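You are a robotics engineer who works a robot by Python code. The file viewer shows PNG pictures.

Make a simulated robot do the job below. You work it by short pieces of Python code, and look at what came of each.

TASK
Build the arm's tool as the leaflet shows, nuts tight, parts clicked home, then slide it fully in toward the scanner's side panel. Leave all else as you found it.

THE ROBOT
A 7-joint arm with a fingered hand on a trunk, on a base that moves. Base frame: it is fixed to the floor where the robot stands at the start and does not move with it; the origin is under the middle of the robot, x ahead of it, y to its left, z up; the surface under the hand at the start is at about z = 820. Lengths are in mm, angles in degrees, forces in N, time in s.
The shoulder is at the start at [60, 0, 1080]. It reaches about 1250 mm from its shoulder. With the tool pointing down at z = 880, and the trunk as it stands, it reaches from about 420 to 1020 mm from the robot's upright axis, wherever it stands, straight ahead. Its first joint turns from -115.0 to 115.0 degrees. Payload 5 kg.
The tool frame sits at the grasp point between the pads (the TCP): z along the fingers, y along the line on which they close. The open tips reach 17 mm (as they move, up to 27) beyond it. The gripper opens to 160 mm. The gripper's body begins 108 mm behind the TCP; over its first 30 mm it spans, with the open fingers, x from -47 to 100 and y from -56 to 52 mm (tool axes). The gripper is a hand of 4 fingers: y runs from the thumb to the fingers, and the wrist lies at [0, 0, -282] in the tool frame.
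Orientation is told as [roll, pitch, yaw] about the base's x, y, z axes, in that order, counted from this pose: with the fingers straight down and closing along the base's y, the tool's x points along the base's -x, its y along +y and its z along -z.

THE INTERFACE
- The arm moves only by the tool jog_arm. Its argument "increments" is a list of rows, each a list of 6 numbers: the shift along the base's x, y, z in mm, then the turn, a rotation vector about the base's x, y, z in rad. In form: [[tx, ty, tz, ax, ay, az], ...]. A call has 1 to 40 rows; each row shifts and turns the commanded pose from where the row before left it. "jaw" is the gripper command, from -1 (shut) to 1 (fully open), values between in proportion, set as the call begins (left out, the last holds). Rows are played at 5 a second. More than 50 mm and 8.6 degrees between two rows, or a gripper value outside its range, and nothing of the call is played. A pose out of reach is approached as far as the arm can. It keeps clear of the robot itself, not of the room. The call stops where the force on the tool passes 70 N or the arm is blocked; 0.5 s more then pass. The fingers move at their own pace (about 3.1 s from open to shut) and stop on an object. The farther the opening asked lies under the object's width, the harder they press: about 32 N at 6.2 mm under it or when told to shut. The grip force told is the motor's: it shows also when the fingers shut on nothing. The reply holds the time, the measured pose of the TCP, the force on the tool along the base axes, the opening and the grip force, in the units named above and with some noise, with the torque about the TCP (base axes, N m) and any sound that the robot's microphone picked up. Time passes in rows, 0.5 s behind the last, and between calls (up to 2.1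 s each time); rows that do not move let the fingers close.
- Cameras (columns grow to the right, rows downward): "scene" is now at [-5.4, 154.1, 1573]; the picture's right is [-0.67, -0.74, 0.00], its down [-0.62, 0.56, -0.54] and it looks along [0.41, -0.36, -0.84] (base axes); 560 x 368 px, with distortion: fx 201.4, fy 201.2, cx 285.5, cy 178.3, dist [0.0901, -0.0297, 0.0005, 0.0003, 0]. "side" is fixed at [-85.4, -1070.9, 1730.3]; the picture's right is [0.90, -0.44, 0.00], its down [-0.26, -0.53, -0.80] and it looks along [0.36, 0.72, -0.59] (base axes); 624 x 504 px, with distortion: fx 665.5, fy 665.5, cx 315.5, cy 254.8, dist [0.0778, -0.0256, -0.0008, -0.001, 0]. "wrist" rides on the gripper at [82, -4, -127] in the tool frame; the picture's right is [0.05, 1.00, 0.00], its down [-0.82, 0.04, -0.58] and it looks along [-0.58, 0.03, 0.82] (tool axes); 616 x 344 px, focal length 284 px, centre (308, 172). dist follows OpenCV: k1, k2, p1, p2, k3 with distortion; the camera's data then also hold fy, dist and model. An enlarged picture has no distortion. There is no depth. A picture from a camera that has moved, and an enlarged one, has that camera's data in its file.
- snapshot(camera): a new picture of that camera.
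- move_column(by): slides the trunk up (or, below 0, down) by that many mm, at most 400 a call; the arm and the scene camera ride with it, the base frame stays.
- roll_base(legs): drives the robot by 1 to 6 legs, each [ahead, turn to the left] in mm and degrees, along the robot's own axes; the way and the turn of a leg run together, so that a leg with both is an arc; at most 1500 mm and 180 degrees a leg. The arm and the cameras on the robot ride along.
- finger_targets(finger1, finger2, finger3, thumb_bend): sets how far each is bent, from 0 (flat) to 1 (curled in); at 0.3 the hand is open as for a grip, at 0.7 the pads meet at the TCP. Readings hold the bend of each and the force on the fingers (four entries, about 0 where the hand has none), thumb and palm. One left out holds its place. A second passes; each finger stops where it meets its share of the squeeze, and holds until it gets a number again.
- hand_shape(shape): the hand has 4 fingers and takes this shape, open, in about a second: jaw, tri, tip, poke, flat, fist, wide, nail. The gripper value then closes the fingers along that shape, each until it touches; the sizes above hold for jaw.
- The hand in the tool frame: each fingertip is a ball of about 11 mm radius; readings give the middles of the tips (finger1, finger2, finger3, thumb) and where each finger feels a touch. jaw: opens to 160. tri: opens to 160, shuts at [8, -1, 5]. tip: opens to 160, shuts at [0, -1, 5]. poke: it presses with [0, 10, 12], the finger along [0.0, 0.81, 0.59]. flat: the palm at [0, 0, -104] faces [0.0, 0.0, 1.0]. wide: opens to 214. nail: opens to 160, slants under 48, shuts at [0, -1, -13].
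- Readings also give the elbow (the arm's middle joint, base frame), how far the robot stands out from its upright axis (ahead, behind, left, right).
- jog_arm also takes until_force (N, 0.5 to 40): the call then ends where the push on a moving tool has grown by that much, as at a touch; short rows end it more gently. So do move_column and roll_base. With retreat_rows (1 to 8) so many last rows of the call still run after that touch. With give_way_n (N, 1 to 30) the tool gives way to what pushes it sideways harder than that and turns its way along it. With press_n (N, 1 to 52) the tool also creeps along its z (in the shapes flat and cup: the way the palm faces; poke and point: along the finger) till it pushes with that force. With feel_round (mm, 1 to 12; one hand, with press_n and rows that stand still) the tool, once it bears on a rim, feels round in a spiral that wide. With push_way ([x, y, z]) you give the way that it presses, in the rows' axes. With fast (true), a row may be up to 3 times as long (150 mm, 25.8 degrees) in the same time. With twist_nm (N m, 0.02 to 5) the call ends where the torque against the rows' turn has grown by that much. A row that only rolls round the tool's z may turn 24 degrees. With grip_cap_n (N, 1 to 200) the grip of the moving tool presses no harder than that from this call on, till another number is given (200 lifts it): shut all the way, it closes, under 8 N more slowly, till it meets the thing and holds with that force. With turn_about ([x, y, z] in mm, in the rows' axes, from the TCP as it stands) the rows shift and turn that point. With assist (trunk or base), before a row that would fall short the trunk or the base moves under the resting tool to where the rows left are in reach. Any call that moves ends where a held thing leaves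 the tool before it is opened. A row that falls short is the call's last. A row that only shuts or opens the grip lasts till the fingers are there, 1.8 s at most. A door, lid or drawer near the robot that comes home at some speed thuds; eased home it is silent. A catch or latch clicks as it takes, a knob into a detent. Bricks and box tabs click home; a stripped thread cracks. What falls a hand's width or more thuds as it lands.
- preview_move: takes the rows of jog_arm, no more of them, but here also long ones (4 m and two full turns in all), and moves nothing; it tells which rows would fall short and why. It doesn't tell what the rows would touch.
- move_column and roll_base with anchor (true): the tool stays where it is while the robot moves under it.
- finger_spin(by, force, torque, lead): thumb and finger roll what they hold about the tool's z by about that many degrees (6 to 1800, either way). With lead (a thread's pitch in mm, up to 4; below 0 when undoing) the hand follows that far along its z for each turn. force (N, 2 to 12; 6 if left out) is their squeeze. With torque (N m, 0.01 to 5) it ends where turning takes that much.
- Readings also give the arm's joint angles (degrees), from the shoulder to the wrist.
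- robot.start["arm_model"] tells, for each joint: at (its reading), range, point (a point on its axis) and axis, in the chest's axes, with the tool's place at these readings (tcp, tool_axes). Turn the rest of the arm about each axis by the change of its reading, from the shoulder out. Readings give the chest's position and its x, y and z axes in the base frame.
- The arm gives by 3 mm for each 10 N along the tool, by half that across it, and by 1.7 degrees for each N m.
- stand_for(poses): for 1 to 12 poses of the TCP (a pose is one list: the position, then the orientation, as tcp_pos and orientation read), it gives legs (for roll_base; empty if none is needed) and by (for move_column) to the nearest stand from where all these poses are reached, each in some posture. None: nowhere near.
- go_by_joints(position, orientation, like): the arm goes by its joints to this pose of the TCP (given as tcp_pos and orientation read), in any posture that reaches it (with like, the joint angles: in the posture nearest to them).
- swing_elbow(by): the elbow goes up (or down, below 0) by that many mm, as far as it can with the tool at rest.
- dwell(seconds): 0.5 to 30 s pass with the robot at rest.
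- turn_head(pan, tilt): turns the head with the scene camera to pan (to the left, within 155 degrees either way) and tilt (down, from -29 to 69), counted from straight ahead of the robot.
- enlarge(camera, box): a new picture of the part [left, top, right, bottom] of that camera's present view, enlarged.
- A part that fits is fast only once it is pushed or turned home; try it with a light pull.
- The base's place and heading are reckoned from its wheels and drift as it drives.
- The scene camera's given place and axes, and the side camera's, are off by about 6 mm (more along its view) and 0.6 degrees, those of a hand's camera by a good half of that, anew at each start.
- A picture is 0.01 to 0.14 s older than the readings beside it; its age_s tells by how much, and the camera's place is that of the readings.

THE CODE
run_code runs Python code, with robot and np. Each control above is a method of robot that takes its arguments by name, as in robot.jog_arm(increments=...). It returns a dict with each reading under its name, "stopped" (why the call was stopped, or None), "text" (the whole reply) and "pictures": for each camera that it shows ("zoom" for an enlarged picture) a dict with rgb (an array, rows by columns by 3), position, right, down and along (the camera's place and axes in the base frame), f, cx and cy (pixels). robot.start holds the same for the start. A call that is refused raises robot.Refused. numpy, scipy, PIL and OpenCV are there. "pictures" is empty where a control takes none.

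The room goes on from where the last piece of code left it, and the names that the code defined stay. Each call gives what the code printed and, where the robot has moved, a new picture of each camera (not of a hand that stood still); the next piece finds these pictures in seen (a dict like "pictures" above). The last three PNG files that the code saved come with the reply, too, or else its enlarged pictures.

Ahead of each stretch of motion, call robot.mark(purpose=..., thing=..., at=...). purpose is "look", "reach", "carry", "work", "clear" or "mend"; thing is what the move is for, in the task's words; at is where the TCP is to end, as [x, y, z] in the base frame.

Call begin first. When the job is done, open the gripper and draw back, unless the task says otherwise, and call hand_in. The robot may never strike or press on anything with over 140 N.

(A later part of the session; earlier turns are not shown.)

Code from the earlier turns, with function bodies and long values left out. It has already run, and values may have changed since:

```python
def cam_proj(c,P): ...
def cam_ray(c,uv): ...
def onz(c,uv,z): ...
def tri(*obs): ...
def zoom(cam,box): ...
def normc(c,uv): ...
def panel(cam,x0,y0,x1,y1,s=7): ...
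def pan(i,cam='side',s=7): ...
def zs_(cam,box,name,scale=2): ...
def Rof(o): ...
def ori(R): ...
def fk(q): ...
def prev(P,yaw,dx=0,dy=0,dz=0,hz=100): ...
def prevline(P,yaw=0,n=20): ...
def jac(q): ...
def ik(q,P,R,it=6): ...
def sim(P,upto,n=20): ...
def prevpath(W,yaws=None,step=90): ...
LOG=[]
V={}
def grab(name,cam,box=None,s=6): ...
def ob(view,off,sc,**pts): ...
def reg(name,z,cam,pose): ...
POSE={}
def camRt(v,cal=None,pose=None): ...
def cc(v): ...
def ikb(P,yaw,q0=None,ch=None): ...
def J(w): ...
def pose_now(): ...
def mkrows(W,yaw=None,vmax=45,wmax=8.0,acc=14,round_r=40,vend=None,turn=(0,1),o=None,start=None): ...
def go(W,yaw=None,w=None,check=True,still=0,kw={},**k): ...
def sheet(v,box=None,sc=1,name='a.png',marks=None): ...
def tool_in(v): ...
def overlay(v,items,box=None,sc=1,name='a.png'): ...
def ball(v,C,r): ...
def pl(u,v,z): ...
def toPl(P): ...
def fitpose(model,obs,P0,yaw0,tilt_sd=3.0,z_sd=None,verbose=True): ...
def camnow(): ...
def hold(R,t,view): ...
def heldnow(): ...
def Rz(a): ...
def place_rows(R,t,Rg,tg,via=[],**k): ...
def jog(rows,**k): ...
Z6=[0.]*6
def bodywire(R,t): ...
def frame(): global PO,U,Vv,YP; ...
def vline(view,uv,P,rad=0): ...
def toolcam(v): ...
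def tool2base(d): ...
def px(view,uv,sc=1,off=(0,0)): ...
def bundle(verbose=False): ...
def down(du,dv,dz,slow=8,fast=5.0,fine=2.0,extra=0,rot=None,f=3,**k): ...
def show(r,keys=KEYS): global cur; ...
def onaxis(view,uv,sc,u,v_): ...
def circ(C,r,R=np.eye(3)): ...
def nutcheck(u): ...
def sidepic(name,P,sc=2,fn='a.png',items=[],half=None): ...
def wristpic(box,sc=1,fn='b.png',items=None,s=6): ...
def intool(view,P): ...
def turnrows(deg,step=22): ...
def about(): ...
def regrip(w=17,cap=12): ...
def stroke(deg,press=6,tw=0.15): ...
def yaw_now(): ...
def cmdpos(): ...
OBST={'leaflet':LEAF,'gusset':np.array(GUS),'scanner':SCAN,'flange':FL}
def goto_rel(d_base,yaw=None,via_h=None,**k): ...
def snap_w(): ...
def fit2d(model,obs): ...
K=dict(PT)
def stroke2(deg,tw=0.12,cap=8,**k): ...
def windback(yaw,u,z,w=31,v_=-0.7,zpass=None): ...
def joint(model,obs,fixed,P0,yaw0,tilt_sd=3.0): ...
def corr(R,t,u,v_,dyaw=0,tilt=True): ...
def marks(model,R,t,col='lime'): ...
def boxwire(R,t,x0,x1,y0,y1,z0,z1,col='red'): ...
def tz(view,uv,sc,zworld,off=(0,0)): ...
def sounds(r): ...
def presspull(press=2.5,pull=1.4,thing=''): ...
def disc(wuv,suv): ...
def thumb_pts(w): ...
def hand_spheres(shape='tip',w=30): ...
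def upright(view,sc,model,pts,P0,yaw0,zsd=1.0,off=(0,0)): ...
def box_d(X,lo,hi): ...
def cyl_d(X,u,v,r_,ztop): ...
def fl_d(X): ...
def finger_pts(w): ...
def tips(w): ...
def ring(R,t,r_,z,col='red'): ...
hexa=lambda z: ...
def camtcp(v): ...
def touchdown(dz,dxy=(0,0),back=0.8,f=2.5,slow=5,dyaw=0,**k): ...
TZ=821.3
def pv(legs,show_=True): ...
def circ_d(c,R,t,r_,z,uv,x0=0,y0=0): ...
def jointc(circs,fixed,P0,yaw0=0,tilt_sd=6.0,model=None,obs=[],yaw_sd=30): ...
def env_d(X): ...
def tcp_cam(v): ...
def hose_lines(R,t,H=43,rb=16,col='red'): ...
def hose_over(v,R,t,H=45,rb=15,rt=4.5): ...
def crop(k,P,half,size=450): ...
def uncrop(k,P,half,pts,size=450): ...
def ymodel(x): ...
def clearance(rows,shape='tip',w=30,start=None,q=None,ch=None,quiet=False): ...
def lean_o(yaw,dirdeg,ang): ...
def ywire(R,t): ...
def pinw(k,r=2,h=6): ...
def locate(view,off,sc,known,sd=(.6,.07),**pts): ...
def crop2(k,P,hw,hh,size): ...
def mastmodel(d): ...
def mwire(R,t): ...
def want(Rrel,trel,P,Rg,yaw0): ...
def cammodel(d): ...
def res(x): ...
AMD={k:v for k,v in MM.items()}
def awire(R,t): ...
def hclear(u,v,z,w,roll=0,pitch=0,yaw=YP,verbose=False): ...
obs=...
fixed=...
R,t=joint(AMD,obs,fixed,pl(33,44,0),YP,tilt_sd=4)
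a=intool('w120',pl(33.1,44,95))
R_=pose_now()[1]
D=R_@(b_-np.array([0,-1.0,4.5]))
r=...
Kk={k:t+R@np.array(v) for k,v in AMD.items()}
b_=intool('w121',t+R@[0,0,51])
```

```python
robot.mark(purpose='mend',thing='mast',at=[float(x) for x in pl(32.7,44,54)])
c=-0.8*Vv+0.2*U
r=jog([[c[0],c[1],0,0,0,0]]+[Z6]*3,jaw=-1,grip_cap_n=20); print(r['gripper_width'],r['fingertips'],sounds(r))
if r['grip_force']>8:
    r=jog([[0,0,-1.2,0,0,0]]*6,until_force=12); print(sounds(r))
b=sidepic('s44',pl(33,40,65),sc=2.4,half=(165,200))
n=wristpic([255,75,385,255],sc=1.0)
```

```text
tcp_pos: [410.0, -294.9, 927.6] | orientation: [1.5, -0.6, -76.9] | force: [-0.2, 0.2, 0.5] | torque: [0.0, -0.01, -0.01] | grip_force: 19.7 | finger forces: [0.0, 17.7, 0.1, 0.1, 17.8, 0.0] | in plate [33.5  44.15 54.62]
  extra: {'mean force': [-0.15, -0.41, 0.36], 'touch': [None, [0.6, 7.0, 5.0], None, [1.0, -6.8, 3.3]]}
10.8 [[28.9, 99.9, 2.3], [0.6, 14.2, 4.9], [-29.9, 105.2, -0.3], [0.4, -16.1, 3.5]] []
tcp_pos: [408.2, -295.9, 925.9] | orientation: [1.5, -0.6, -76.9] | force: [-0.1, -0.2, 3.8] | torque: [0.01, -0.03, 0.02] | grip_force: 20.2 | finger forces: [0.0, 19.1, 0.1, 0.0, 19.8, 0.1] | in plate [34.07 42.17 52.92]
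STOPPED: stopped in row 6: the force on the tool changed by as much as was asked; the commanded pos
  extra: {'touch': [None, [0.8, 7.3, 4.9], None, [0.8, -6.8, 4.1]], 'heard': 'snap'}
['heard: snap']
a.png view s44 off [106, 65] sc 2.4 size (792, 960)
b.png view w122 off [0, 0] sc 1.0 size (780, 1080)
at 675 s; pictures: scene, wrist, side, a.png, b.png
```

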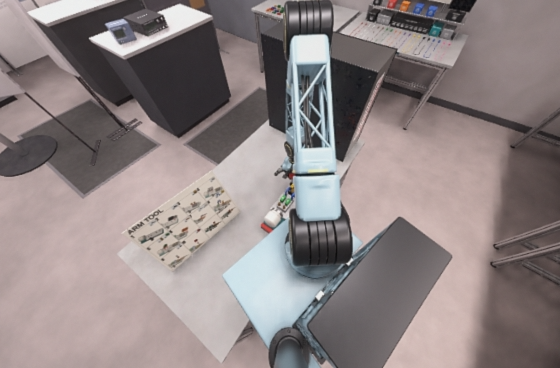

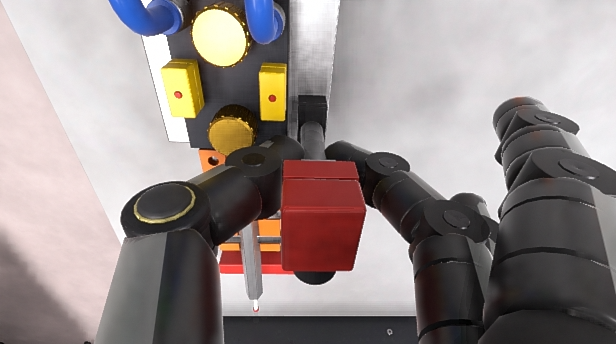

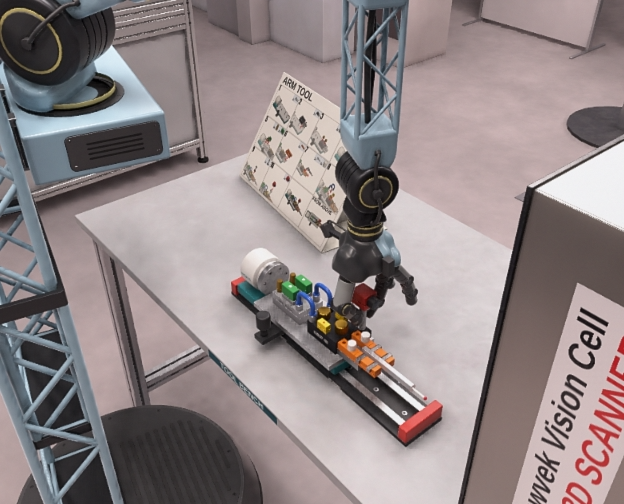

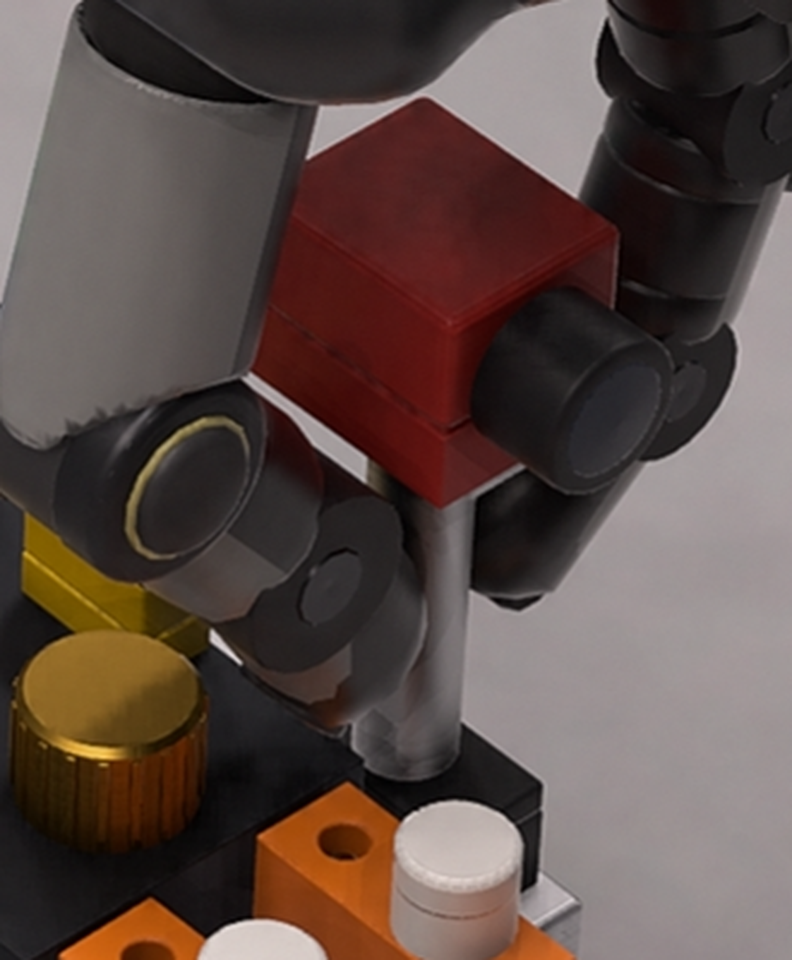

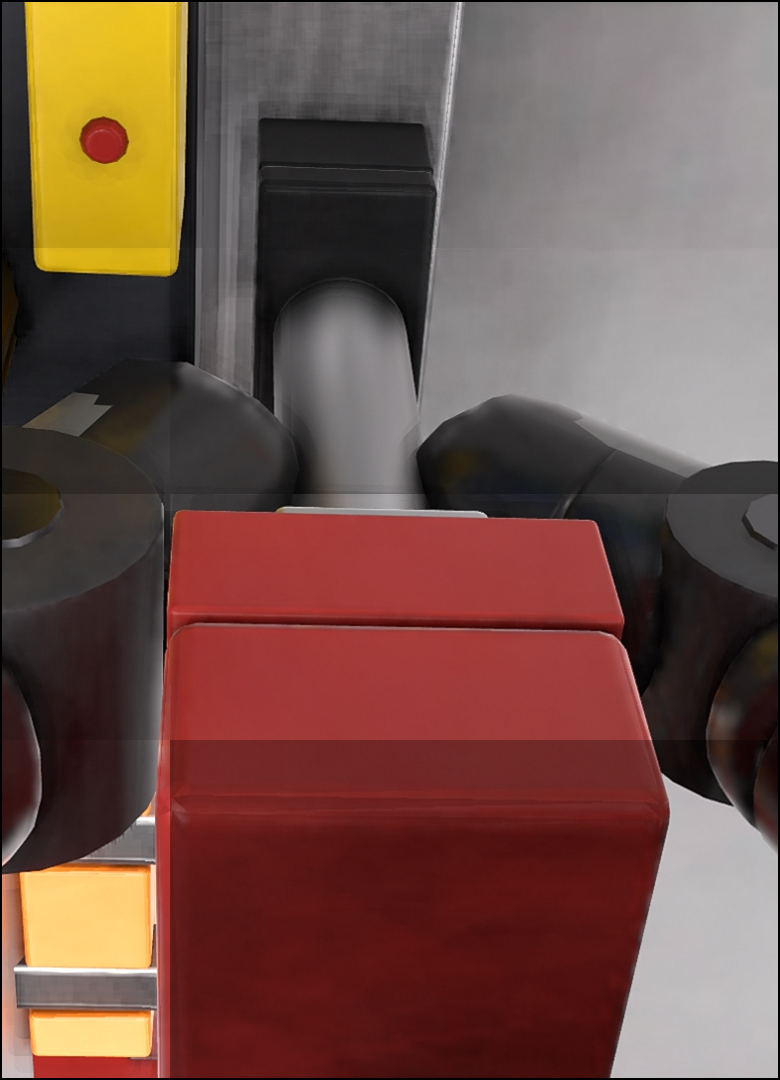

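```python
robot.mark(purpose='mend',thing='mast (light pull)',at=[float(x) for x in pl(33.5,43.5,55)])
r=jog([[0,0,1.5,0,0,0]]*2+[Z6]*2); print(sounds(r))
b=sidepic('s45',pl(33,40,65),sc=2.4,half=(165,200),items=awire(Rz(YP),pl(33.2,44,0.2)))
c=cc('s30'); Z0=pl(0,0,0)[2]
for nm,uv,z in [('stop bottom near-front',(960,1068),TZ+6),('stop top near-rear',(927,985),None),('teal near-front bottom',(593,716),None),('teal top',(566,695),Z0-10),('AT PANEL',(592,764),TZ+5),('PARKED end',(337,540),TZ+5),('knob top',(215,398),Z0+32),('base corner',(961,1088),TZ),('rear stop',(73,298),TZ+6)]:
    if z is not None: print(nm,toPl(onz(c,np.array(uv)/1.05,z)))
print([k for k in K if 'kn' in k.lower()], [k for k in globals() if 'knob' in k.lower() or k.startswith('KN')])
for k,v in V.items():
    P=pl(-99,-86,25); uv=cam_proj(cc(k),P)[0]; d=(P-v['position'])@v['along']; h,w=v['rgb'].shape[:2]
    if d>0 and 0<uv[0]<w and 0<uv[1]<h and v['cam']!='side': print(k,v['cam'],uv.round(0),'px/mm %.2f'%(v['f']/d))
```

```text
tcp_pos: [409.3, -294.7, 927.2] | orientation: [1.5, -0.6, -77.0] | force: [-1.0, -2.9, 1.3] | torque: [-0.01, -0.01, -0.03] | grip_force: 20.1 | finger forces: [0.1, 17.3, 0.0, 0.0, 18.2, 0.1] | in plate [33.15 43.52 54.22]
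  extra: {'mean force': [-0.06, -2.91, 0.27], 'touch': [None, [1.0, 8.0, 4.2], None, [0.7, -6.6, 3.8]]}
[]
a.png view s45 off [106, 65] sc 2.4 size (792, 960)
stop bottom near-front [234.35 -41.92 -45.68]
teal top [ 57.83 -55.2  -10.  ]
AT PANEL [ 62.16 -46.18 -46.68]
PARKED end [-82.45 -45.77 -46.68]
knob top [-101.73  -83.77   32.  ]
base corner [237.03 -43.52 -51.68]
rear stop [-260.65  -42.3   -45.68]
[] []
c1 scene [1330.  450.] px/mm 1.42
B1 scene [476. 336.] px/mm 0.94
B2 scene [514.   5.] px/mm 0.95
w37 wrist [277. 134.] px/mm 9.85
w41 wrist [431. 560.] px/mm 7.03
at 676 s; pictures: scene, wrist, side, a.png
```

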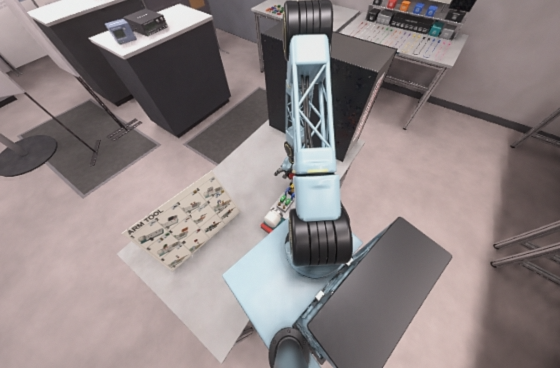

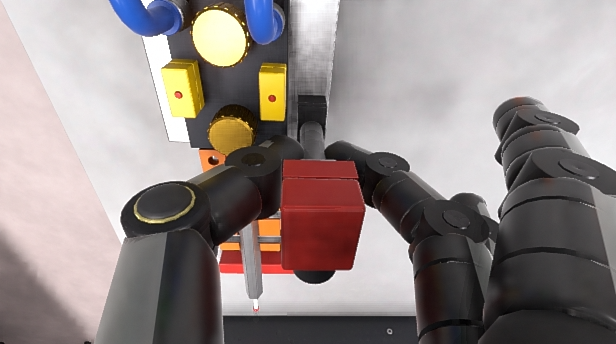

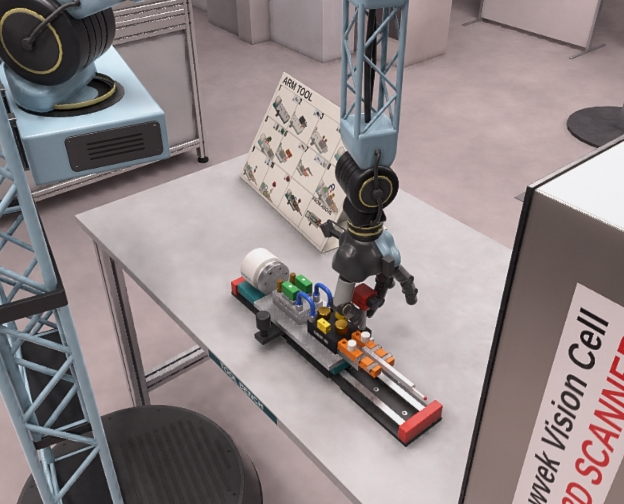

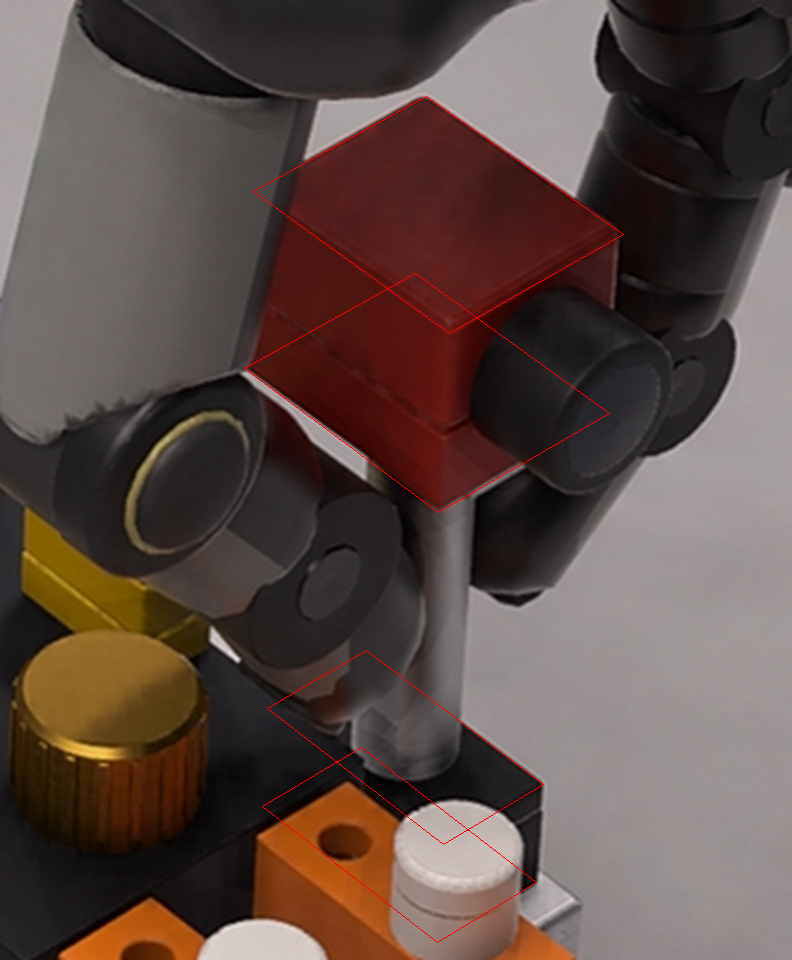

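```python
robot.mark(purpose='clear',thing='mast with red camera',at=[float(x) for x in pl(33,44.8,145)])
c=0.9*Vv
r=jog([Z6,[c[0],c[1],2.5,0,0,0],[0,0,4.3,0,0,0],[0,0,4.3,0,0,0]],jaw=J(21)); print(sounds(r),r['gripper_width'])
if not sounds(r):
    r=jog([[0,0,2,0,0,0],[0,0,3,0,0,0],[0,0,4,0,0,0]],jaw=J(44)); print(sounds(r),r['gripper_width'])
if not sounds(r) and r['gripper_width']>40:
    r=show(robot.move_column(by=72)); print(sounds(r),r['chest position'])
b=sidepic('s46',pl(33,40,65),sc=2.4,half=(165,200),items=awire(Rz(YP),pl(33.2,44,0.2)))
```

```text
tcp_pos: [410.6, -294.8, 940.4] | orientation: [1.5, -0.6, -76.9] | force: [-1.3, -0.3, 0.4] | torque: [0.02, -0.03, -0.01] | grip_force: 0.0 | finger forces: [0.0, 0.1, 0.0, 0.1, 0.6, 0.0] | in plate [33.54 44.76 67.42]
  extra: {'touch': [None, None, None, [0.1, -17.6, -10.0]]}
[] 21.3
tcp_pos: [408.7, -294.3, 949.4] | orientation: [1.5, -0.6, -76.9] | force: [0.1, -0.1, 0.1] | torque: [0.01, 0.0, 0.02] | grip_force: 0.0 | finger forces: [0.0, 0.0, 0.1, 0.0, 0.0, 0.0] | in plate [32.63 43.02 76.42]
[] 44.8
tcp_pos: [409.9, -294.1, 1019.8] | orientation: [1.5, -0.6, -77.0] | force: [0.0, 0.6, 0.1] | torque: [-0.01, -0.02, 0.01] | grip_force: 0.1 | finger forces: [0.0, 0.0, 0.0, 0.1, 0.1, 0.0] | in plate [ 32.7   44.24 146.82]
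[] [-31.1, -1.2, 1479.6]
a.png view s46 off [106, 65] sc 2.4 size (792, 960)
at 681 s; pictures: scene, wrist, side, a.png
```

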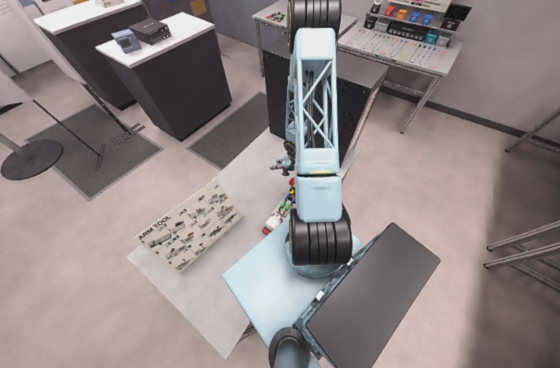

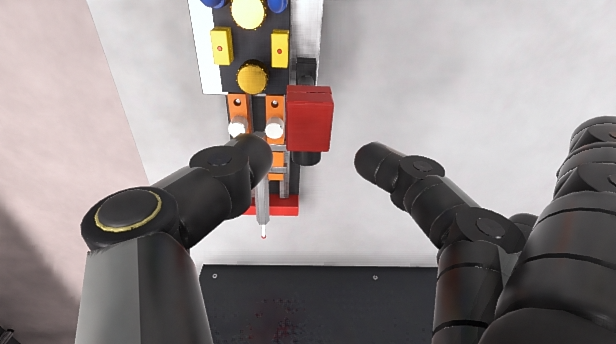

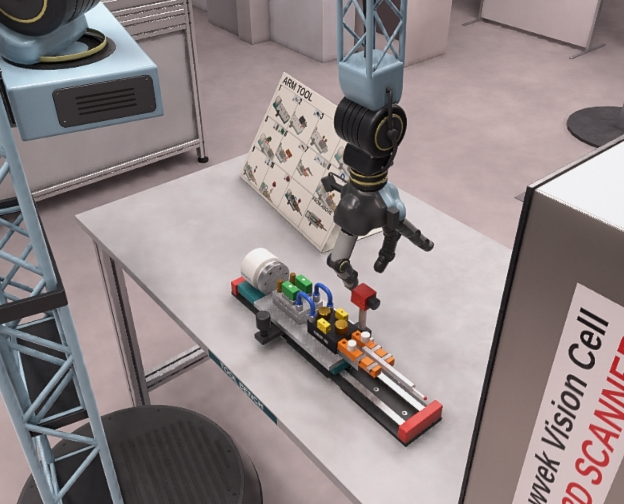

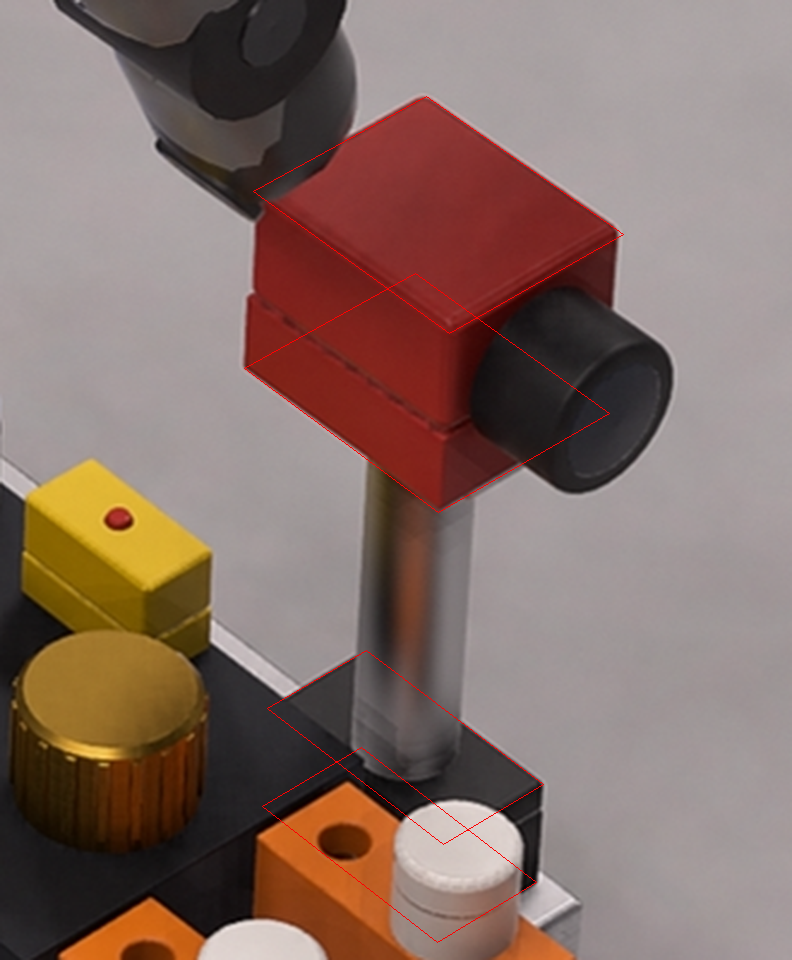

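```python
for r_ in LOG:
    if 225<r_.get('clock',0)<312 or 385<r_.get('clock',0)<470:
        print(r_['clock'],r_.get('shape'),toPl(r_['tcp_pos']).round(1),r_['orientation'],'F',r_.get('mean force',r_['force']),'w',r_.get('gripper_width'),r_.get('grip_force'),(r_.get('stopped') or '')[:22],r_.get('heard',''))
```

```text
226.9 tip [25.  -2.2 53.2] [0.4, 0.1, 52.3] F [0.2, -0.6, 0.4] w 29.5 0.0  
232.4 tip [24.2 -0.8 54.9] [0.0, 0.0, 32.0] F [-1.7, -0.3, 1.6] w 18.9 7.9  
237.2 tip [21.7 -0.1 52.4] [0.3, 0.1, 55.5] F [0.9, 0.0, -0.5] w 31.5 0.3  
243.2 tip [22.1  0.7 56.9] [0.1, 0.0, 27.0] F [-1.6, 1.6, 3.6] w 17.9 5.3  
247.2 tip [25.4 -2.  52.3] [0.4, 0.0, 140.8] F [1.0, 0.5, 0.3] w 32.2 0.0  
252.8 tip [25.  -2.  52.1] [0.1, 0.0, 140.4] F [0.2, 0.62, 2.26] w 23.4 5.3  
258.8 tip [24.8 -6.4 46.2] [0.3, 0.4, 52.7] F [-6.9, -5.8, 4.8] w 21.3 29.9  
261.5 tip [24.7 -2.7 50. ] [0.3, 0.1, 52.4] F [2.9, -7.0, 10.8] w 36.8 0.1  
264.0 tip [24.1 -2.7 57.9] [0.5, 0.1, 114.3] F [0.0, -0.4, 1.0] w 33.0 0.1  
265.3 tip [23.  -1.7 50.5] [0.4, 0.1, 114.0] F [-0.4, 0.3, -0.2] w 33.0 0.0  
267.2 tip [22.9 -2.1 50.9] [0.4, 0.1, 114.0] F [0.99, 0.92, 0.03] w 18.8 32.0  
271.0 tip [23.4 -3.6 56.4] [-0.1, 0.0, 89.9] F [-3.3, -1.2, 18.9] w 14.6 31.9  
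272.0 tip [22.5 -3.  63.4] [0.1, -0.1, 89.0] F [-0.1, -0.5, 0.0] w 43.1 0.0  
279.1 tip [-80.1 331.7  61.3] [-0.2, 0.1, -55.7] F [-0.4, 0.1, 0.7] w 97.0 0.2  
280.0 jaw [-80.3 332.   61.2] [-0.1, 0.1, -55.7] F [-1.0, -0.5, -0.1] w 158.2 0.0  
282.5 jaw [-93.  327.1 -21.6] [-0.1, 0.1, -55.7] F [0.0, -0.5, 0.2] w 79.3 0.2  
284.4 jaw [-93.  327.1 -22.1] [0.0, 0.1, -55.9] F [0.18, 0.22, 0.11] w 51.9 32.1  
287.5 jaw [-104.7    1.7   57. ] [0.2, 0.2, -76.5] F [-0.58, -0.13, -3.98] w 51.9 32.5  
290.2 jaw [-103.8    0.2   28.6] [0.1, 0.3, -77.1] F [-0.2, -0.8, -3.0] w 51.9 32.5  
291.8 jaw [-105.6   -1.    28.8] [0.2, 0.2, -77.0] F [-1.11, 0.58, 17.92] w 52.4 31.7  
293.1 jaw [-104.4    0.2   30.2] [0.0, 0.3, -77.1] F [-0.54, -1.5, -3.88] w 52.4 31.9  
295.7 jaw [-105.5    0.2   16.2] [0.1, 0.2, -77.0] F [-1.79, -0.02, 30.63] w 53.5 32.0  
297.3 jaw [-103.7    0.8   20.1] [0.1, 0.3, -77.0] F [-0.91, -0.42, -3.81] w 53.0 31.8  
298.9 jaw [-104.     0.6   40.2] [0.1, 0.3, -77.0] F [-0.2, -0.7, -3.4] w 52.7 32.3  
301.4 jaw [-104.2    0.8   18.6] [0.2, 0.3, -77.0] F [-1.9, -0.2, -1.3] w 52.7 32.7 stopped in row 9: the  
303.0 jaw [-104.8    1.4   16.5] [0.4, -0.1, -77.1] F [-1.27, 0.62, 16.67] w 52.9 32.4  
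303.7 jaw [-104.4    0.5   18.4] [0.4, -0.1, -77.0] F [1.3, 0.0, 2.1] w 52.5 32.4  
306.0 jaw [-104.5    1.6   20.8] [0.4, -0.1, -77.1] F [0.5, 0.3, -0.2] w 63.6 0.1  
308.5 jaw [-122.5  201.    56.5] [-0.2, 0.0, -77.0] F [-0.2, 0.5, -0.4] w 63.1 0.1  
309.4 tip [-122.2  200.9   56.6] [-0.1, 0.0, -77.0] F [0.4, 1.0, 0.2] w 158.4 0.0  
385.4 fingers [-141.5  -17.2   55.6] [3.7, -25.8, -57.3] F [0.87, -1.6, -2.11] w 130.1 14.2  
386.7 tip [-141.   -17.2   56.5] [3.7, -25.8, -57.3] F [0.25, -0.9, -0.5] w 15.8 0.0  
389.8 tip [-39.2 182.3   3. ] [-0.1, 0.1, -33.1] F [-0.4, 0.5, 0.5] w 15.1 0.0  
392.9 tip [-37.  185.2 -33.3] [-0.1, 0.0, -33.1] F [0.4, -1.3, -0.3] w 29.1 0.1  
394.4 tip [-36.9 185.2 -33.5] [-0.1, 0.0, -33.1] F [0.27, 0.08, 0.05] w 10.9 20.5  
395.4 fingers [-37.  185.2 -33.4] [-0.1, 0.0, -33.1] F [0.26, -0.02, 0.13] w 132.1 18.6  
398.2 fingers [86.8 18.1 60. ] [0.2, 0.1, -77.2] F [-0.6, 0.0, 0.2] w 131.8 18.2  
402.1 fingers [89.2 16.1 34. ] [2.7, -0.5, -76.6] F [1.3, -3.9, 3.4] w 129.1 17.9 stopped in row 16: the 
404.4 fingers [ 87.4 123.2   3.3] [0.2, 0.0, -77.1] F [0.1, -0.2, -0.6] w 129.1 17.0  
407.3 fingers [ 76.8 125.  -35.9] [0.2, -0.1, -77.1] F [-0.1, 0.1, 2.6] w 129.1 18.3  
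408.4 tip [ 78.4 124.4 -33.2] [0.3, -0.1, -77.1] F [0.7, -1.0, 0.3] w 23.6 0.0  
409.7 fingers [ 78.8 128.2 -27.4] [1.0, -0.4, -77.0] F [-0.19, 0.01, 3.48] w 68.9 15.8  
411.5 tip [ 78.  123.2 -33.8] [0.2, 0.0, -77.1] F [0.62, 0.56, 4.12] w 49.1 0.1  
413.0 tip [ 76.9 168.8  29.5] [-0.4, 0.1, -77.2] F [-0.1, 0.2, -0.3] w 49.4 0.2  
413.9 jaw [ 76.8 168.9  29.5] [-0.4, 0.1, -77.2] F [-0.1, -0.4, -0.3] w 160.1 0.0  
419.2 jaw [ 80.4 131.7 -33.8] [-0.3, 0.1, -77.1] F [0.0, -0.3, 0.1] w 31.1 0.1  
420.7 jaw [ 78.6 131.1 -34. ] [-0.3, 0.1, -77.1] F [0.18, -0.15, 0.52] w 12.5 29.8  
422.9 jaw [85. 17. 60.] [0.1, -0.1, -76.5] F [0.1, 0.4, -0.2] w 12.5 29.8  
424.0 jaw [85.3 17.4 57.1] [3.7, 0.4, -74.8] F [0.0, 0.4, -0.3] w 12.5 30.0  
428.0 jaw [86.3 17.3 30.8] [3.7, 0.4, -74.9] F [-0.2, 0.7, 1.7] w 12.9 29.9 stopped in row 16: the 
428.9 jaw [84.9 18.3 31.1] [3.8, 0.3, -74.9] F [0.05, 0.65, 10.81] w 13.0 29.8  
430.0 jaw [86.2 18.6 30.9] [3.7, 0.5, -74.9] F [0.66, 1.24, 1.14] w 12.9 30.4  
431.3 jaw [86.5 18.4 30.7] [3.7, 0.5, -74.9] F [0.46, 0.81, 0.72] w 20.6 0.1  
435.7 jaw [-128.7  472.6    5.2] [0.0, -0.3, 20.8] F [-0.3, -0.8, 0.0] w 19.6 0.1  
439.3 jaw [-126.8  470.4  -34.7] [-0.2, -0.2, 20.3] F [-0.6, 0.3, 0.2] w 29.4 0.0  
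440.8 jaw [-126.5  472.3  -33.8] [-0.2, -0.3, 20.3] F [-0.07, 0.06, 0.1] w 11.5 30.6  
445.3 jaw [ 84.9 -14.8  59.3] [2.9, 0.0, -75.5] F [0.0, 0.4, -0.3] w 11.7 29.5  
447.7 jaw [ 83.7 -16.   46.7] [4.2, 0.1, -76.7] F [0.2, -0.9, -0.6] w 11.3 29.8  
448.7 jaw [ 85.  -16.9  45.3] [4.2, 0.1, -76.7] F [-0.1, -1.1, 0.0] w 11.3 30.2 stopped in row 3: the  
449.8 jaw [ 83.8 -18.   47.1] [4.2, 0.1, -76.7] F [1.05, -0.53, -0.54] w 20.2 0.2  
453.6 jaw [106.  329.1   9.4] [0.1, 0.2, 9.3] F [-0.1, -0.2, 0.4] w 18.8 0.0  
454.5 nail [106.1 329.    9.8] [0.2, 0.1, 9.2] F [0.6, 0.2, 0.1] w 159.5 0.0  
460.5 nail [102.6 327.5 -53.7] [0.1, 0.1, 9.2] F [-1.3, -0.5, 1.1] w 28.5 0.1 stopped in row 27: the 
462.2 nail [101.6 328.1 -52.9] [0.7, -0.1, 9.4] F [-0.06, 0.19, 2.9] w 9.2 5.0  
463.1 nail [102.5 327.  -52.8] [1.0, 0.0, 9.3] F [-0.77, 1.36, 5.55] w 8.2 4.6  
464.0 fingers [103.1 328.7 -53.5] [0.2, -0.1, 9.3] F [-0.04, 0.23, 4.8] w 130.9 5.2  
465.2 fingers [103.2 326.9 -35.4] [0.2, 0.0, 9.3] F [0.7, 0.2, -0.7] w 129.5 2.6  
466.5 nail [103.5 327.9 -28.8] [0.1, 0.0, 9.3] F [-0.5, 0.0, -0.5] w 5.7 12.1
at 681 s; pictures: none, as the robot has not moved
```

```python
for r_ in LOG:
    if 0<r_.get('clock',0)<75:
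        print(r_['clock'],r_.get('shape'),toPl(r_['tcp_pos']).round(1),r_['orientation'],'F',r_.get('mean force',r_['force']),'w',r_.get('gripper_width'),r_.get('grip_force'),(r_.get('stopped') or '')[:22],r_.get('heard',''))
print([(k,toPl(K[k]).round(1).tolist()) for k in K if k[:2] in('oN','oF')])
b=sidepic('s47',pl(105,0,25),sc=2.0,half=(260,220),items=[(np.array([pl(u_,-24.5,33),pl(u_,-24.5,17),pl(u_,-24.5,5)]),'lime') for u_ in (80,90,100,110)])
n=wristpic([205,90,320,245],sc=1.2)
```

```text
1.5 jaw [131.1   0.7 182.5] [0.0, -0.1, -0.1] F [-0.6, -0.5, 0.3] w 160.3 0.1  
3.9 jaw [130.9   1.3 182.3] [0.0, -0.1, -0.1] F [-0.5, 0.6, 0.4] w 160.3 0.0  
7.4 jaw [ 70.9 451.6  58.6] [-0.2, 0.3, -81.9] F [0.5, 0.4, -0.2] w 92.1 0.1  
9.4 jaw [ 92.  478.7 -22.7] [0.1, -0.1, -84.0] F [0.5, -0.9, -0.2] w 79.2 0.1  
11.1 jaw [ 92.  478.7 -23.2] [0.2, -0.1, -84.0] F [-0.18, 0.19, -0.01] w 52.2 31.7  
14.5 jaw [ 12.6 111.   89.7] [0.0, 0.2, -76.9] F [-0.14, 0.1, -3.55] w 51.7 32.1  
16.5 jaw [ 3.7  1.2 71.7] [0.7, -0.5, -76.9] F [0.08, -0.61, -4.26] w 51.7 31.8  
19.8 jaw [ 3.2  0.1 29.6] [0.7, -0.4, -76.9] F [-0.6, -0.4, -1.4] w 51.7 31.9 stopped in row 14: the 
21.2 jaw [ 2.8 -0.6 29. ] [0.8, -0.6, -77.0] F [-1.51, 0.53, 13.79] w 51.9 32.1  
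21.8 jaw [ 2.7 -0.7 29.5] [0.8, -0.5, -77.0] F [1.0, -1.9, 3.2] w 51.9 31.8  
24.1 jaw [ 3.4 -1.  29.4] [0.5, -0.5, -76.9] F [-0.12, -0.04, -0.03] w 72.0 0.1  
28.0 jaw [-429.7   95.    58.6] [0.2, -0.1, 13.1] F [-0.5, 0.8, -0.3] w 72.0 0.0  
28.9 tip [-429.3   95.    58.9] [0.3, -0.2, 13.1] F [0.3, -0.1, 0.4] w 159.9 0.1  
32.0 tip [-433.2   95.4  -22.1] [0.0, 0.1, -28.1] F [0.04, 0.16, 0.0] w 38.0 0.2  
34.3 tip [-432.1   96.6  -33.1] [0.0, 0.1, -28.1] F [-0.3, 1.1, 0.4] w 40.5 0.1  
36.2 tip [-432.    96.7  -33.3] [0.0, 0.1, -28.1] F [0.0, -0.16, 0.0] w 21.8 12.1  
40.2 tip [-24.8   1.5  87.2] [-0.1, 0.1, 12.9] F [-0.24, -0.31, -0.65] w 21.8 11.9  
43.2 tip [-25.6   0.4  50.6] [0.0, 0.1, 12.9] F [0.0, 0.2, -2.0] w 21.7 11.9 stopped in row 12: the 
60.3 tip [-25.4   1.   52.4] [0.1, 0.4, -36.6] F [0.66, 1.58, 1.17] w 30.4 0.0 the twist at the wrist 
63.2 tip [-26.7  -1.6  48.6] [0.0, 0.1, 13.1] F [0.1, -0.5, -0.7] w 35.7 0.0  
[('oNh1', [50.3, -16.3, 29.7]), ('oNh2', [70.3, -16.1, 29.7]), ('oNtRN', [42.3, -24.3, 29.7]), ('oNtRF', [42.2, -8.3, 29.7]), ('oNbRN', [42.3, -24.3, 13.7]), ('oNbRF', [42.2, -8.3, 13.7]), ('oNtFN', [136.3, -23.6, 29.7]), ('oNtFF', [136.2, -7.6, 29.7]), ('oNbFN', [136.3, -23.6, 13.7]), ('oNbFF', [136.2, -7.6, 13.7]), ('oNjN', [84.6, -24.0, 29.7]), ('oNjF', [84.5, -8.0, 29.7]), ('oNs1aN', [92.3, -23.9, 29.7]), ('oNs1aF', [92.2, -7.9, 29.7]), ('oNs1bN', [101.3, -23.9, 29.7]), ('oNs1bF', [101.2, -7.9, 29.7]), ('oNs2aN', [119.3, -23.7, 29.7]), ('oNs2aF', [119.2, -7.7, 29.7]), ('oNs2bN', [128.3, -23.6, 29.7]), ('oNs2bF', [128.2, -7.6, 29.7]), ('oFh1', [50.2, 16.6, 29.7]), ('oFh2', [70.2, 16.7, 29.7]), ('oFtRN', [42.2, 8.6, 29.7]), ('oFtRF', [42.2, 24.6, 29.7]), ('oFbRN', [42.2, 8.6, 13.7]), ('oFbRF', [42.2, 24.6, 13.7]), ('oFtFN', [136.2, 8.8, 29.7]),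 ('oFtFF', [136.2, 24.8, 29.7]), ('oFbFN', [136.2, 8.8, 13.7]), ('oFbFF', [136.2, 24.8, 13.7]), ('oFjN', [84.5, 8.7, 29.7]), ('oFjF', [84.5, 24.7, 29.7]), ('oFs1aN', [92.2, 8.7, 29.7]), ('oFs1aF', [92.2, 24.7, 29.7]), ('oFs1bN', [101.2, 8.8, 29.7]), ('oFs1bF', [101.2, 24.8, 29.7]), ('oFs2aN', [119.2, 8.8, 29.7]), ('oFs2aF', [119.2, 24.8, 29.7]), ('oFs2bN', [128.2, 8.8, 29.7]), ('oFs2bF', [128.2, 24.8, 29.7]), ('oFhole', [70.2, 16.7, 29.7])]
a.png view s47 off [8, 43] sc 2.0 size (1040, 880)
b.png view w123 off [0, 0] sc 1.2 size (828, 1116)
at 681 s; pictures: a.png, b.png
```

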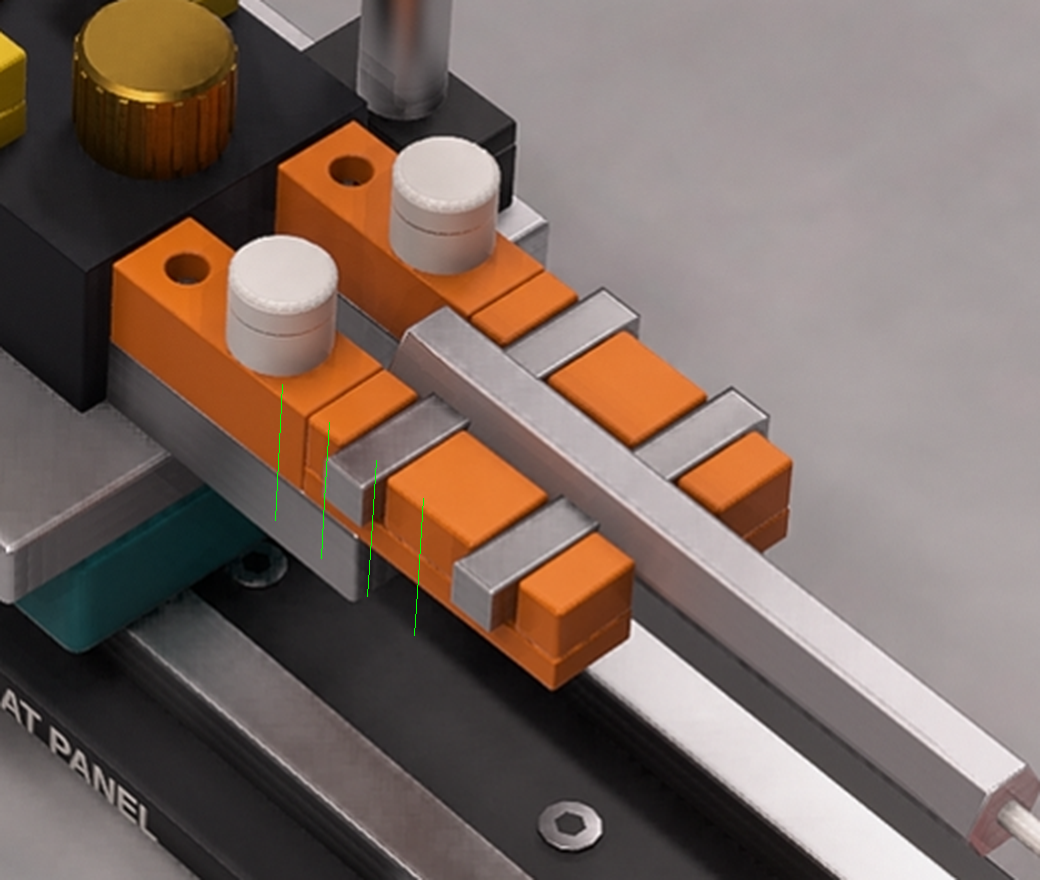

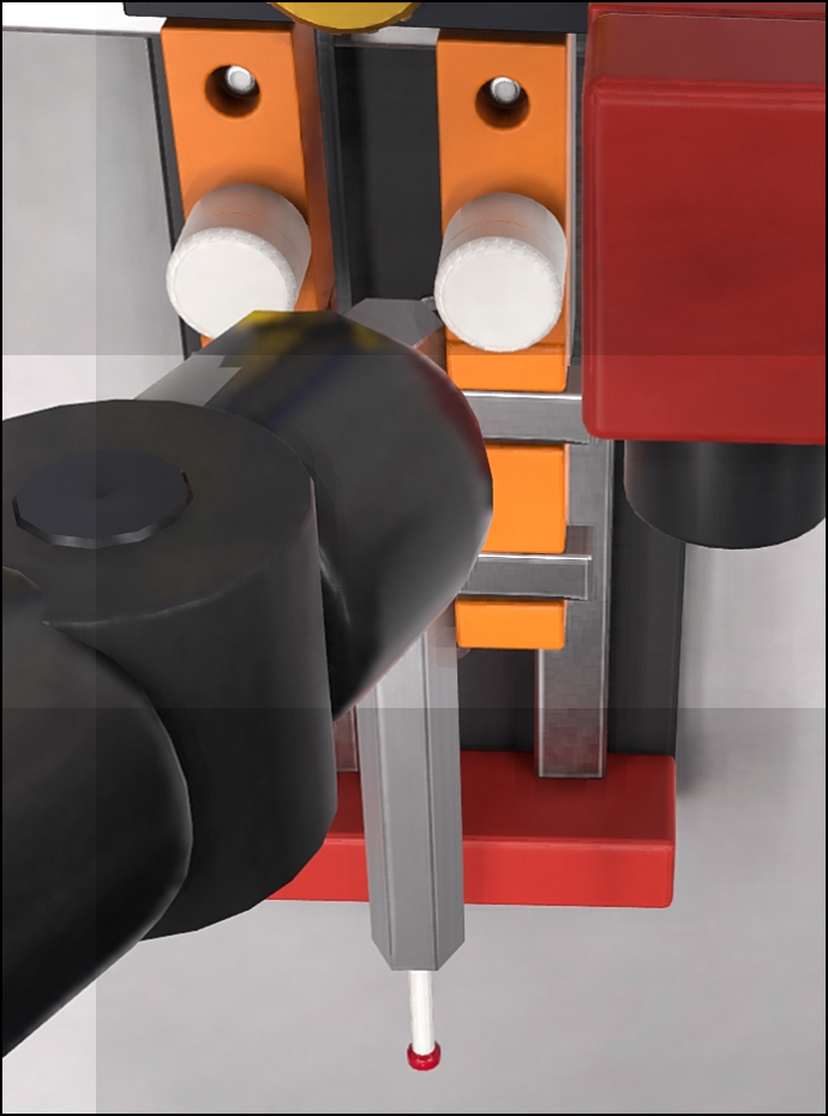

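```python
pts=[]
for (u0,u1,v0,v1,z1) in [(15.5,65,29,59,107),(-75,-26,-28,28,80),(-145,-80,-27,27,64),(-39,80,-29,29,50),(80,205,-25,25,36),(-175,57,-57,57,0)]:
    pts+=[pl(u_,v_,z1) for u_ in np.arange(u0,u1+1,6) for v_ in np.linspace(v0,v1,9)]
OBST['tool']=np.array(pts)
for yw in (YP-90,YP+90):
    W=[pl(-20,-30,150),pl(-99,-88,112),pl(-99,-86,58)]
    rows=mkrows(W,yw,round_r=45,turn=(0.05,0.9)); print(yw,len(rows)); clearance(rows,'tip',44)
    rows2=rows+[[0,0,-17,0,0,0]]*2+[[*(U[:2]*33),0,0,0,0]]*5
    print(robot.preview_move(increments=rows2)['text'].split('\n')[0]); clearance(rows2[:-5],'tip',44)
```

```text
-166.96694603918394 15
clear {('hand', 'flange'): (52, 14), ('hand', 'tool'): (12, 8)} q end [ 39.  66.  -2. 141.  -4. -28.  41.] wrist dist 372..499 q7 -2..41
every row is in reach
clear {('hand', 'flange'): (43, 16), ('hand', 'tool'): (7, 16)} q end [ 39.  71.  -2. 138.  -3. -29.  41.] wrist dist 372..499 q7 -2..41
13.033053960816048 15
clear {('hand', 'flange'): (11, 14), ('hand', 'tool'): (25, 1)} q end [  0.  78. -32. 141. -45. -47. -77.] wrist dist 373..499 q7 -77..-2
every row is in reach
clear {('hand', 'flange'): (8, 15), ('hand', 'tool'): (16, 16)} q end [  1.  82. -30. 138. -42. -48. -77.] wrist dist 373..499 q7 -77..-2
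at 681 s; pictures: scene, wrist, side
```

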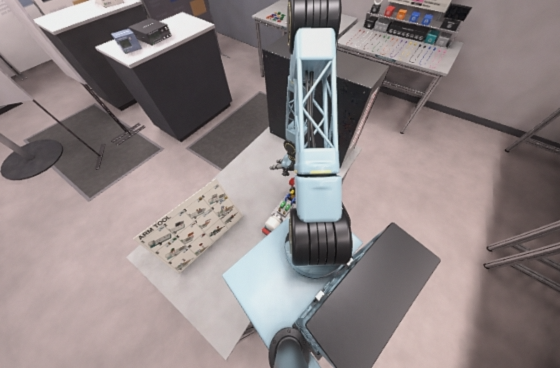

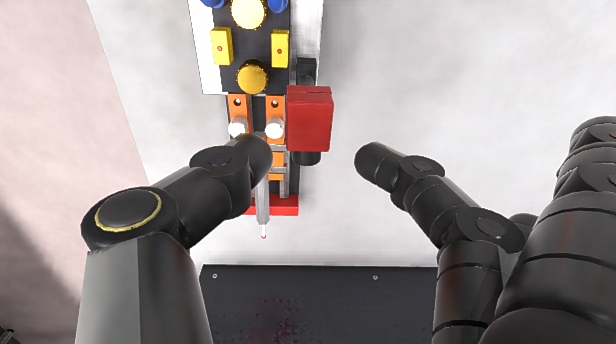

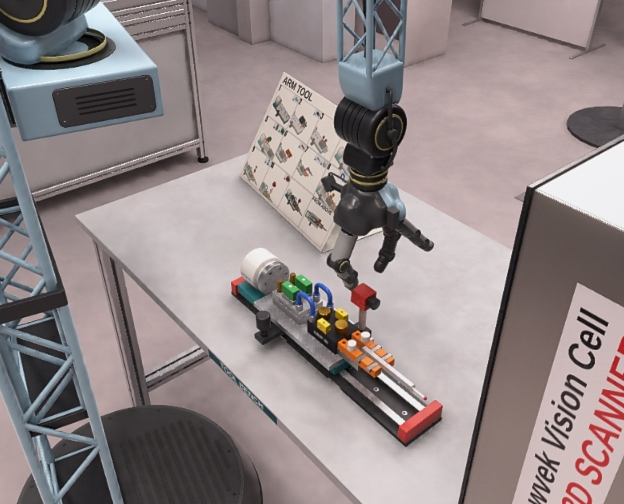

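```python
W=[pl(-25,-20,166),pl(-99,-88,135),pl(-98.5,-86,60)]
kw=dict(round_r=45,turn=(0.1,0.92))
rows=mkrows(W,YP-90,**kw)
if clearance(rows,'tip',44)>=15:
    robot.mark(purpose='reach',thing='slide knob',at=[float(a) for a in W[-1]])
    go(W,YP-90,**kw); print(cur['joint angles'],sounds(cur))
    n=wristpic([260,80,370,190],sc=1.3)
    b=sidepic('s48',pl(-99,-86,25),sc=2.6,half=(160,150))
```

```text
clear {('hand', 'flange'): (53, 15), ('hand', 'tool'): (15, 15)} q end [ 39.  66.  -2. 142.  -4. -28.  41.] wrist dist 363..499 q7 -2..41
tcp_pos: [251.4, -195.2, 933.9] | orientation: [0.0, 0.3, -167.0] | force: [0.5, 0.3, -0.3] | torque: [-0.01, 0.01, 0.03] | grip_force: 0.0 | finger forces: [0.0, 0.1, 0.0, 0.0, 0.0, 0.1] | in plate [-99.4  -87.88  60.92]
[39.3, 66.1, -1.5, 141.8, -3.4, -28.2, 39.9] []
b.png view w124 off [0, 0] sc 1.3 size (858, 858)
a.png view s48 off [109, 113] sc 2.6 size (832, 780)
at 685 s; pictures: scene, wrist, side, b.png, a.png
```

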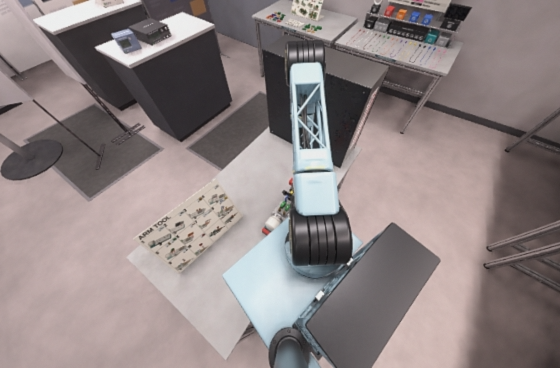

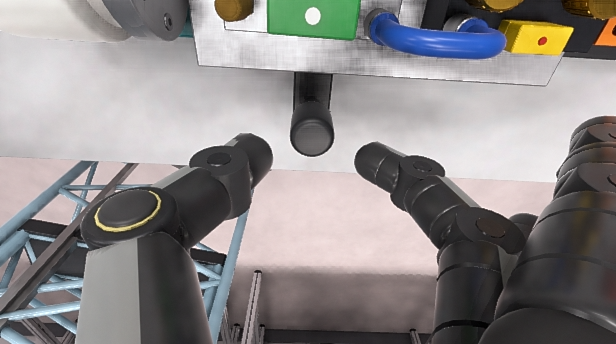

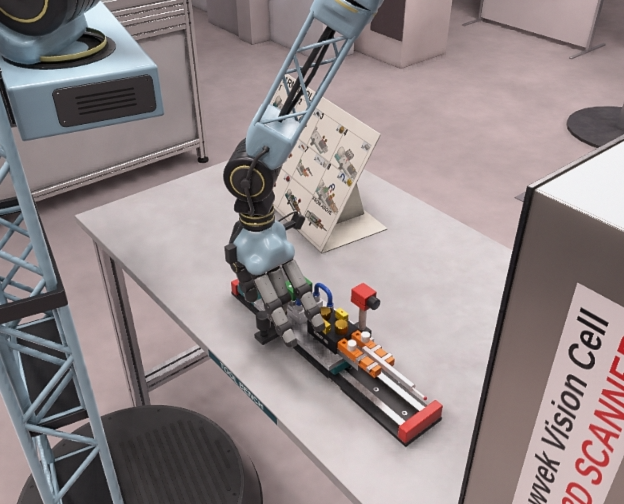

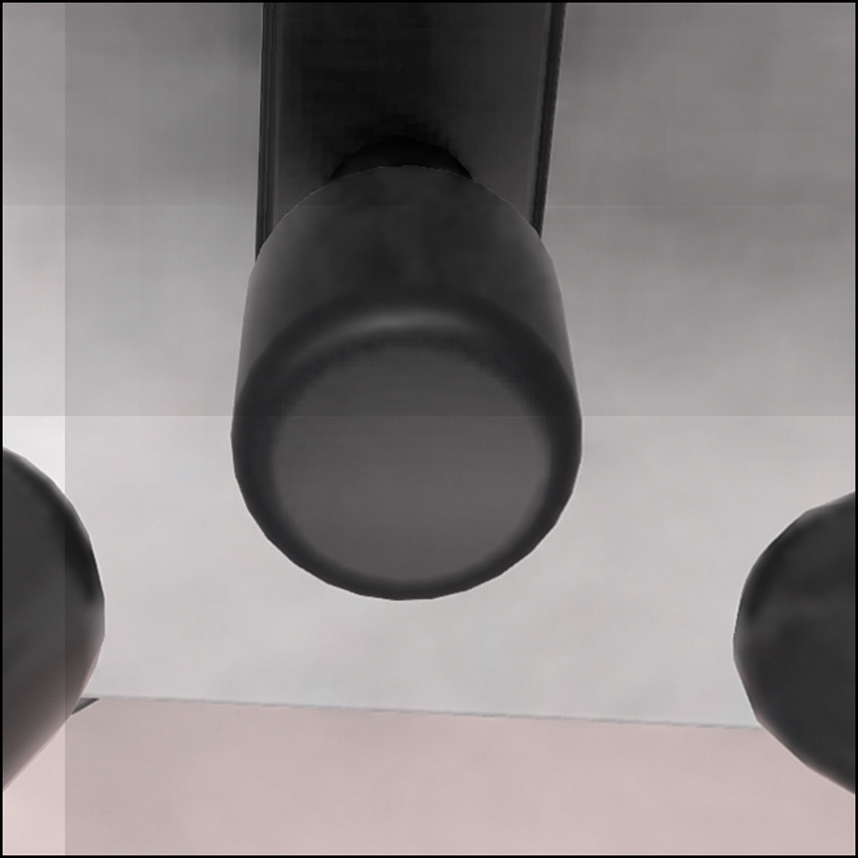

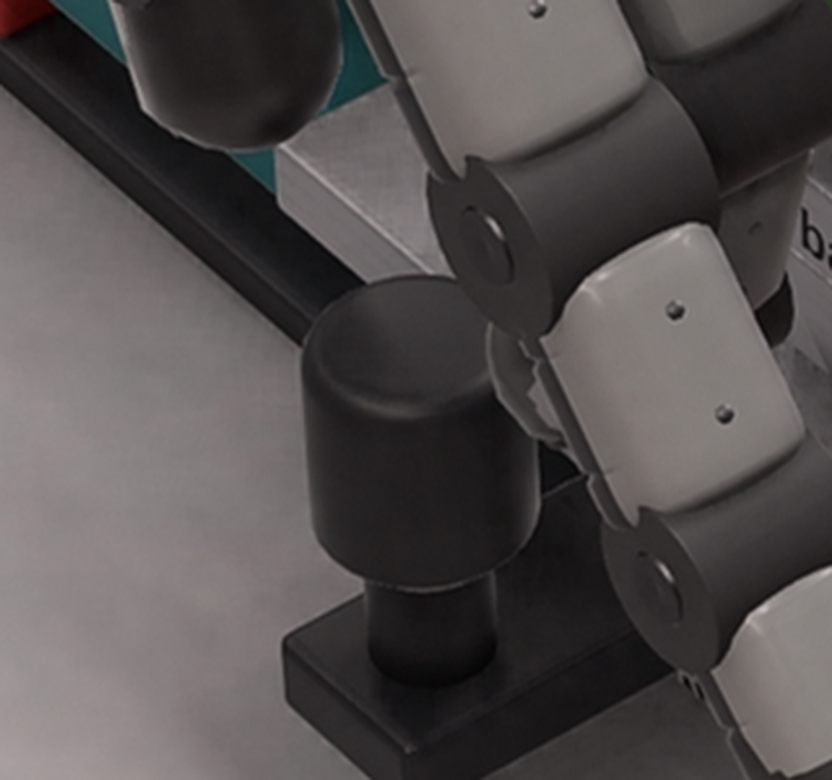

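```python
POSE[V['w124']['pose']]=np.array([1.1,0.2,-0.4,0,0,0])
P,e=tri((cc('w124'),np.array([410,456])/1.3),(cc('s48'),np.array([417,342])/2.6+[109,113])); print(toPl(P),e)
KN=P.copy(); b_=intool('w124',P-[0,0,10.5]); print(b_)
D=pose_now()[1]@(b_-np.array([0,-0.8,4.6])); print(D,toPl(np.array(cur['tcp_pos'])+D))
```

```text
[-98.94 -85.07  32.13] [0.7, 0.7]
[-0.93 -0.65 38.83]
[ -0.69  -0.31 -34.23] [-99.25 -88.62  26.69]
at 685 s; pictures: none, as the robot has not moved
```

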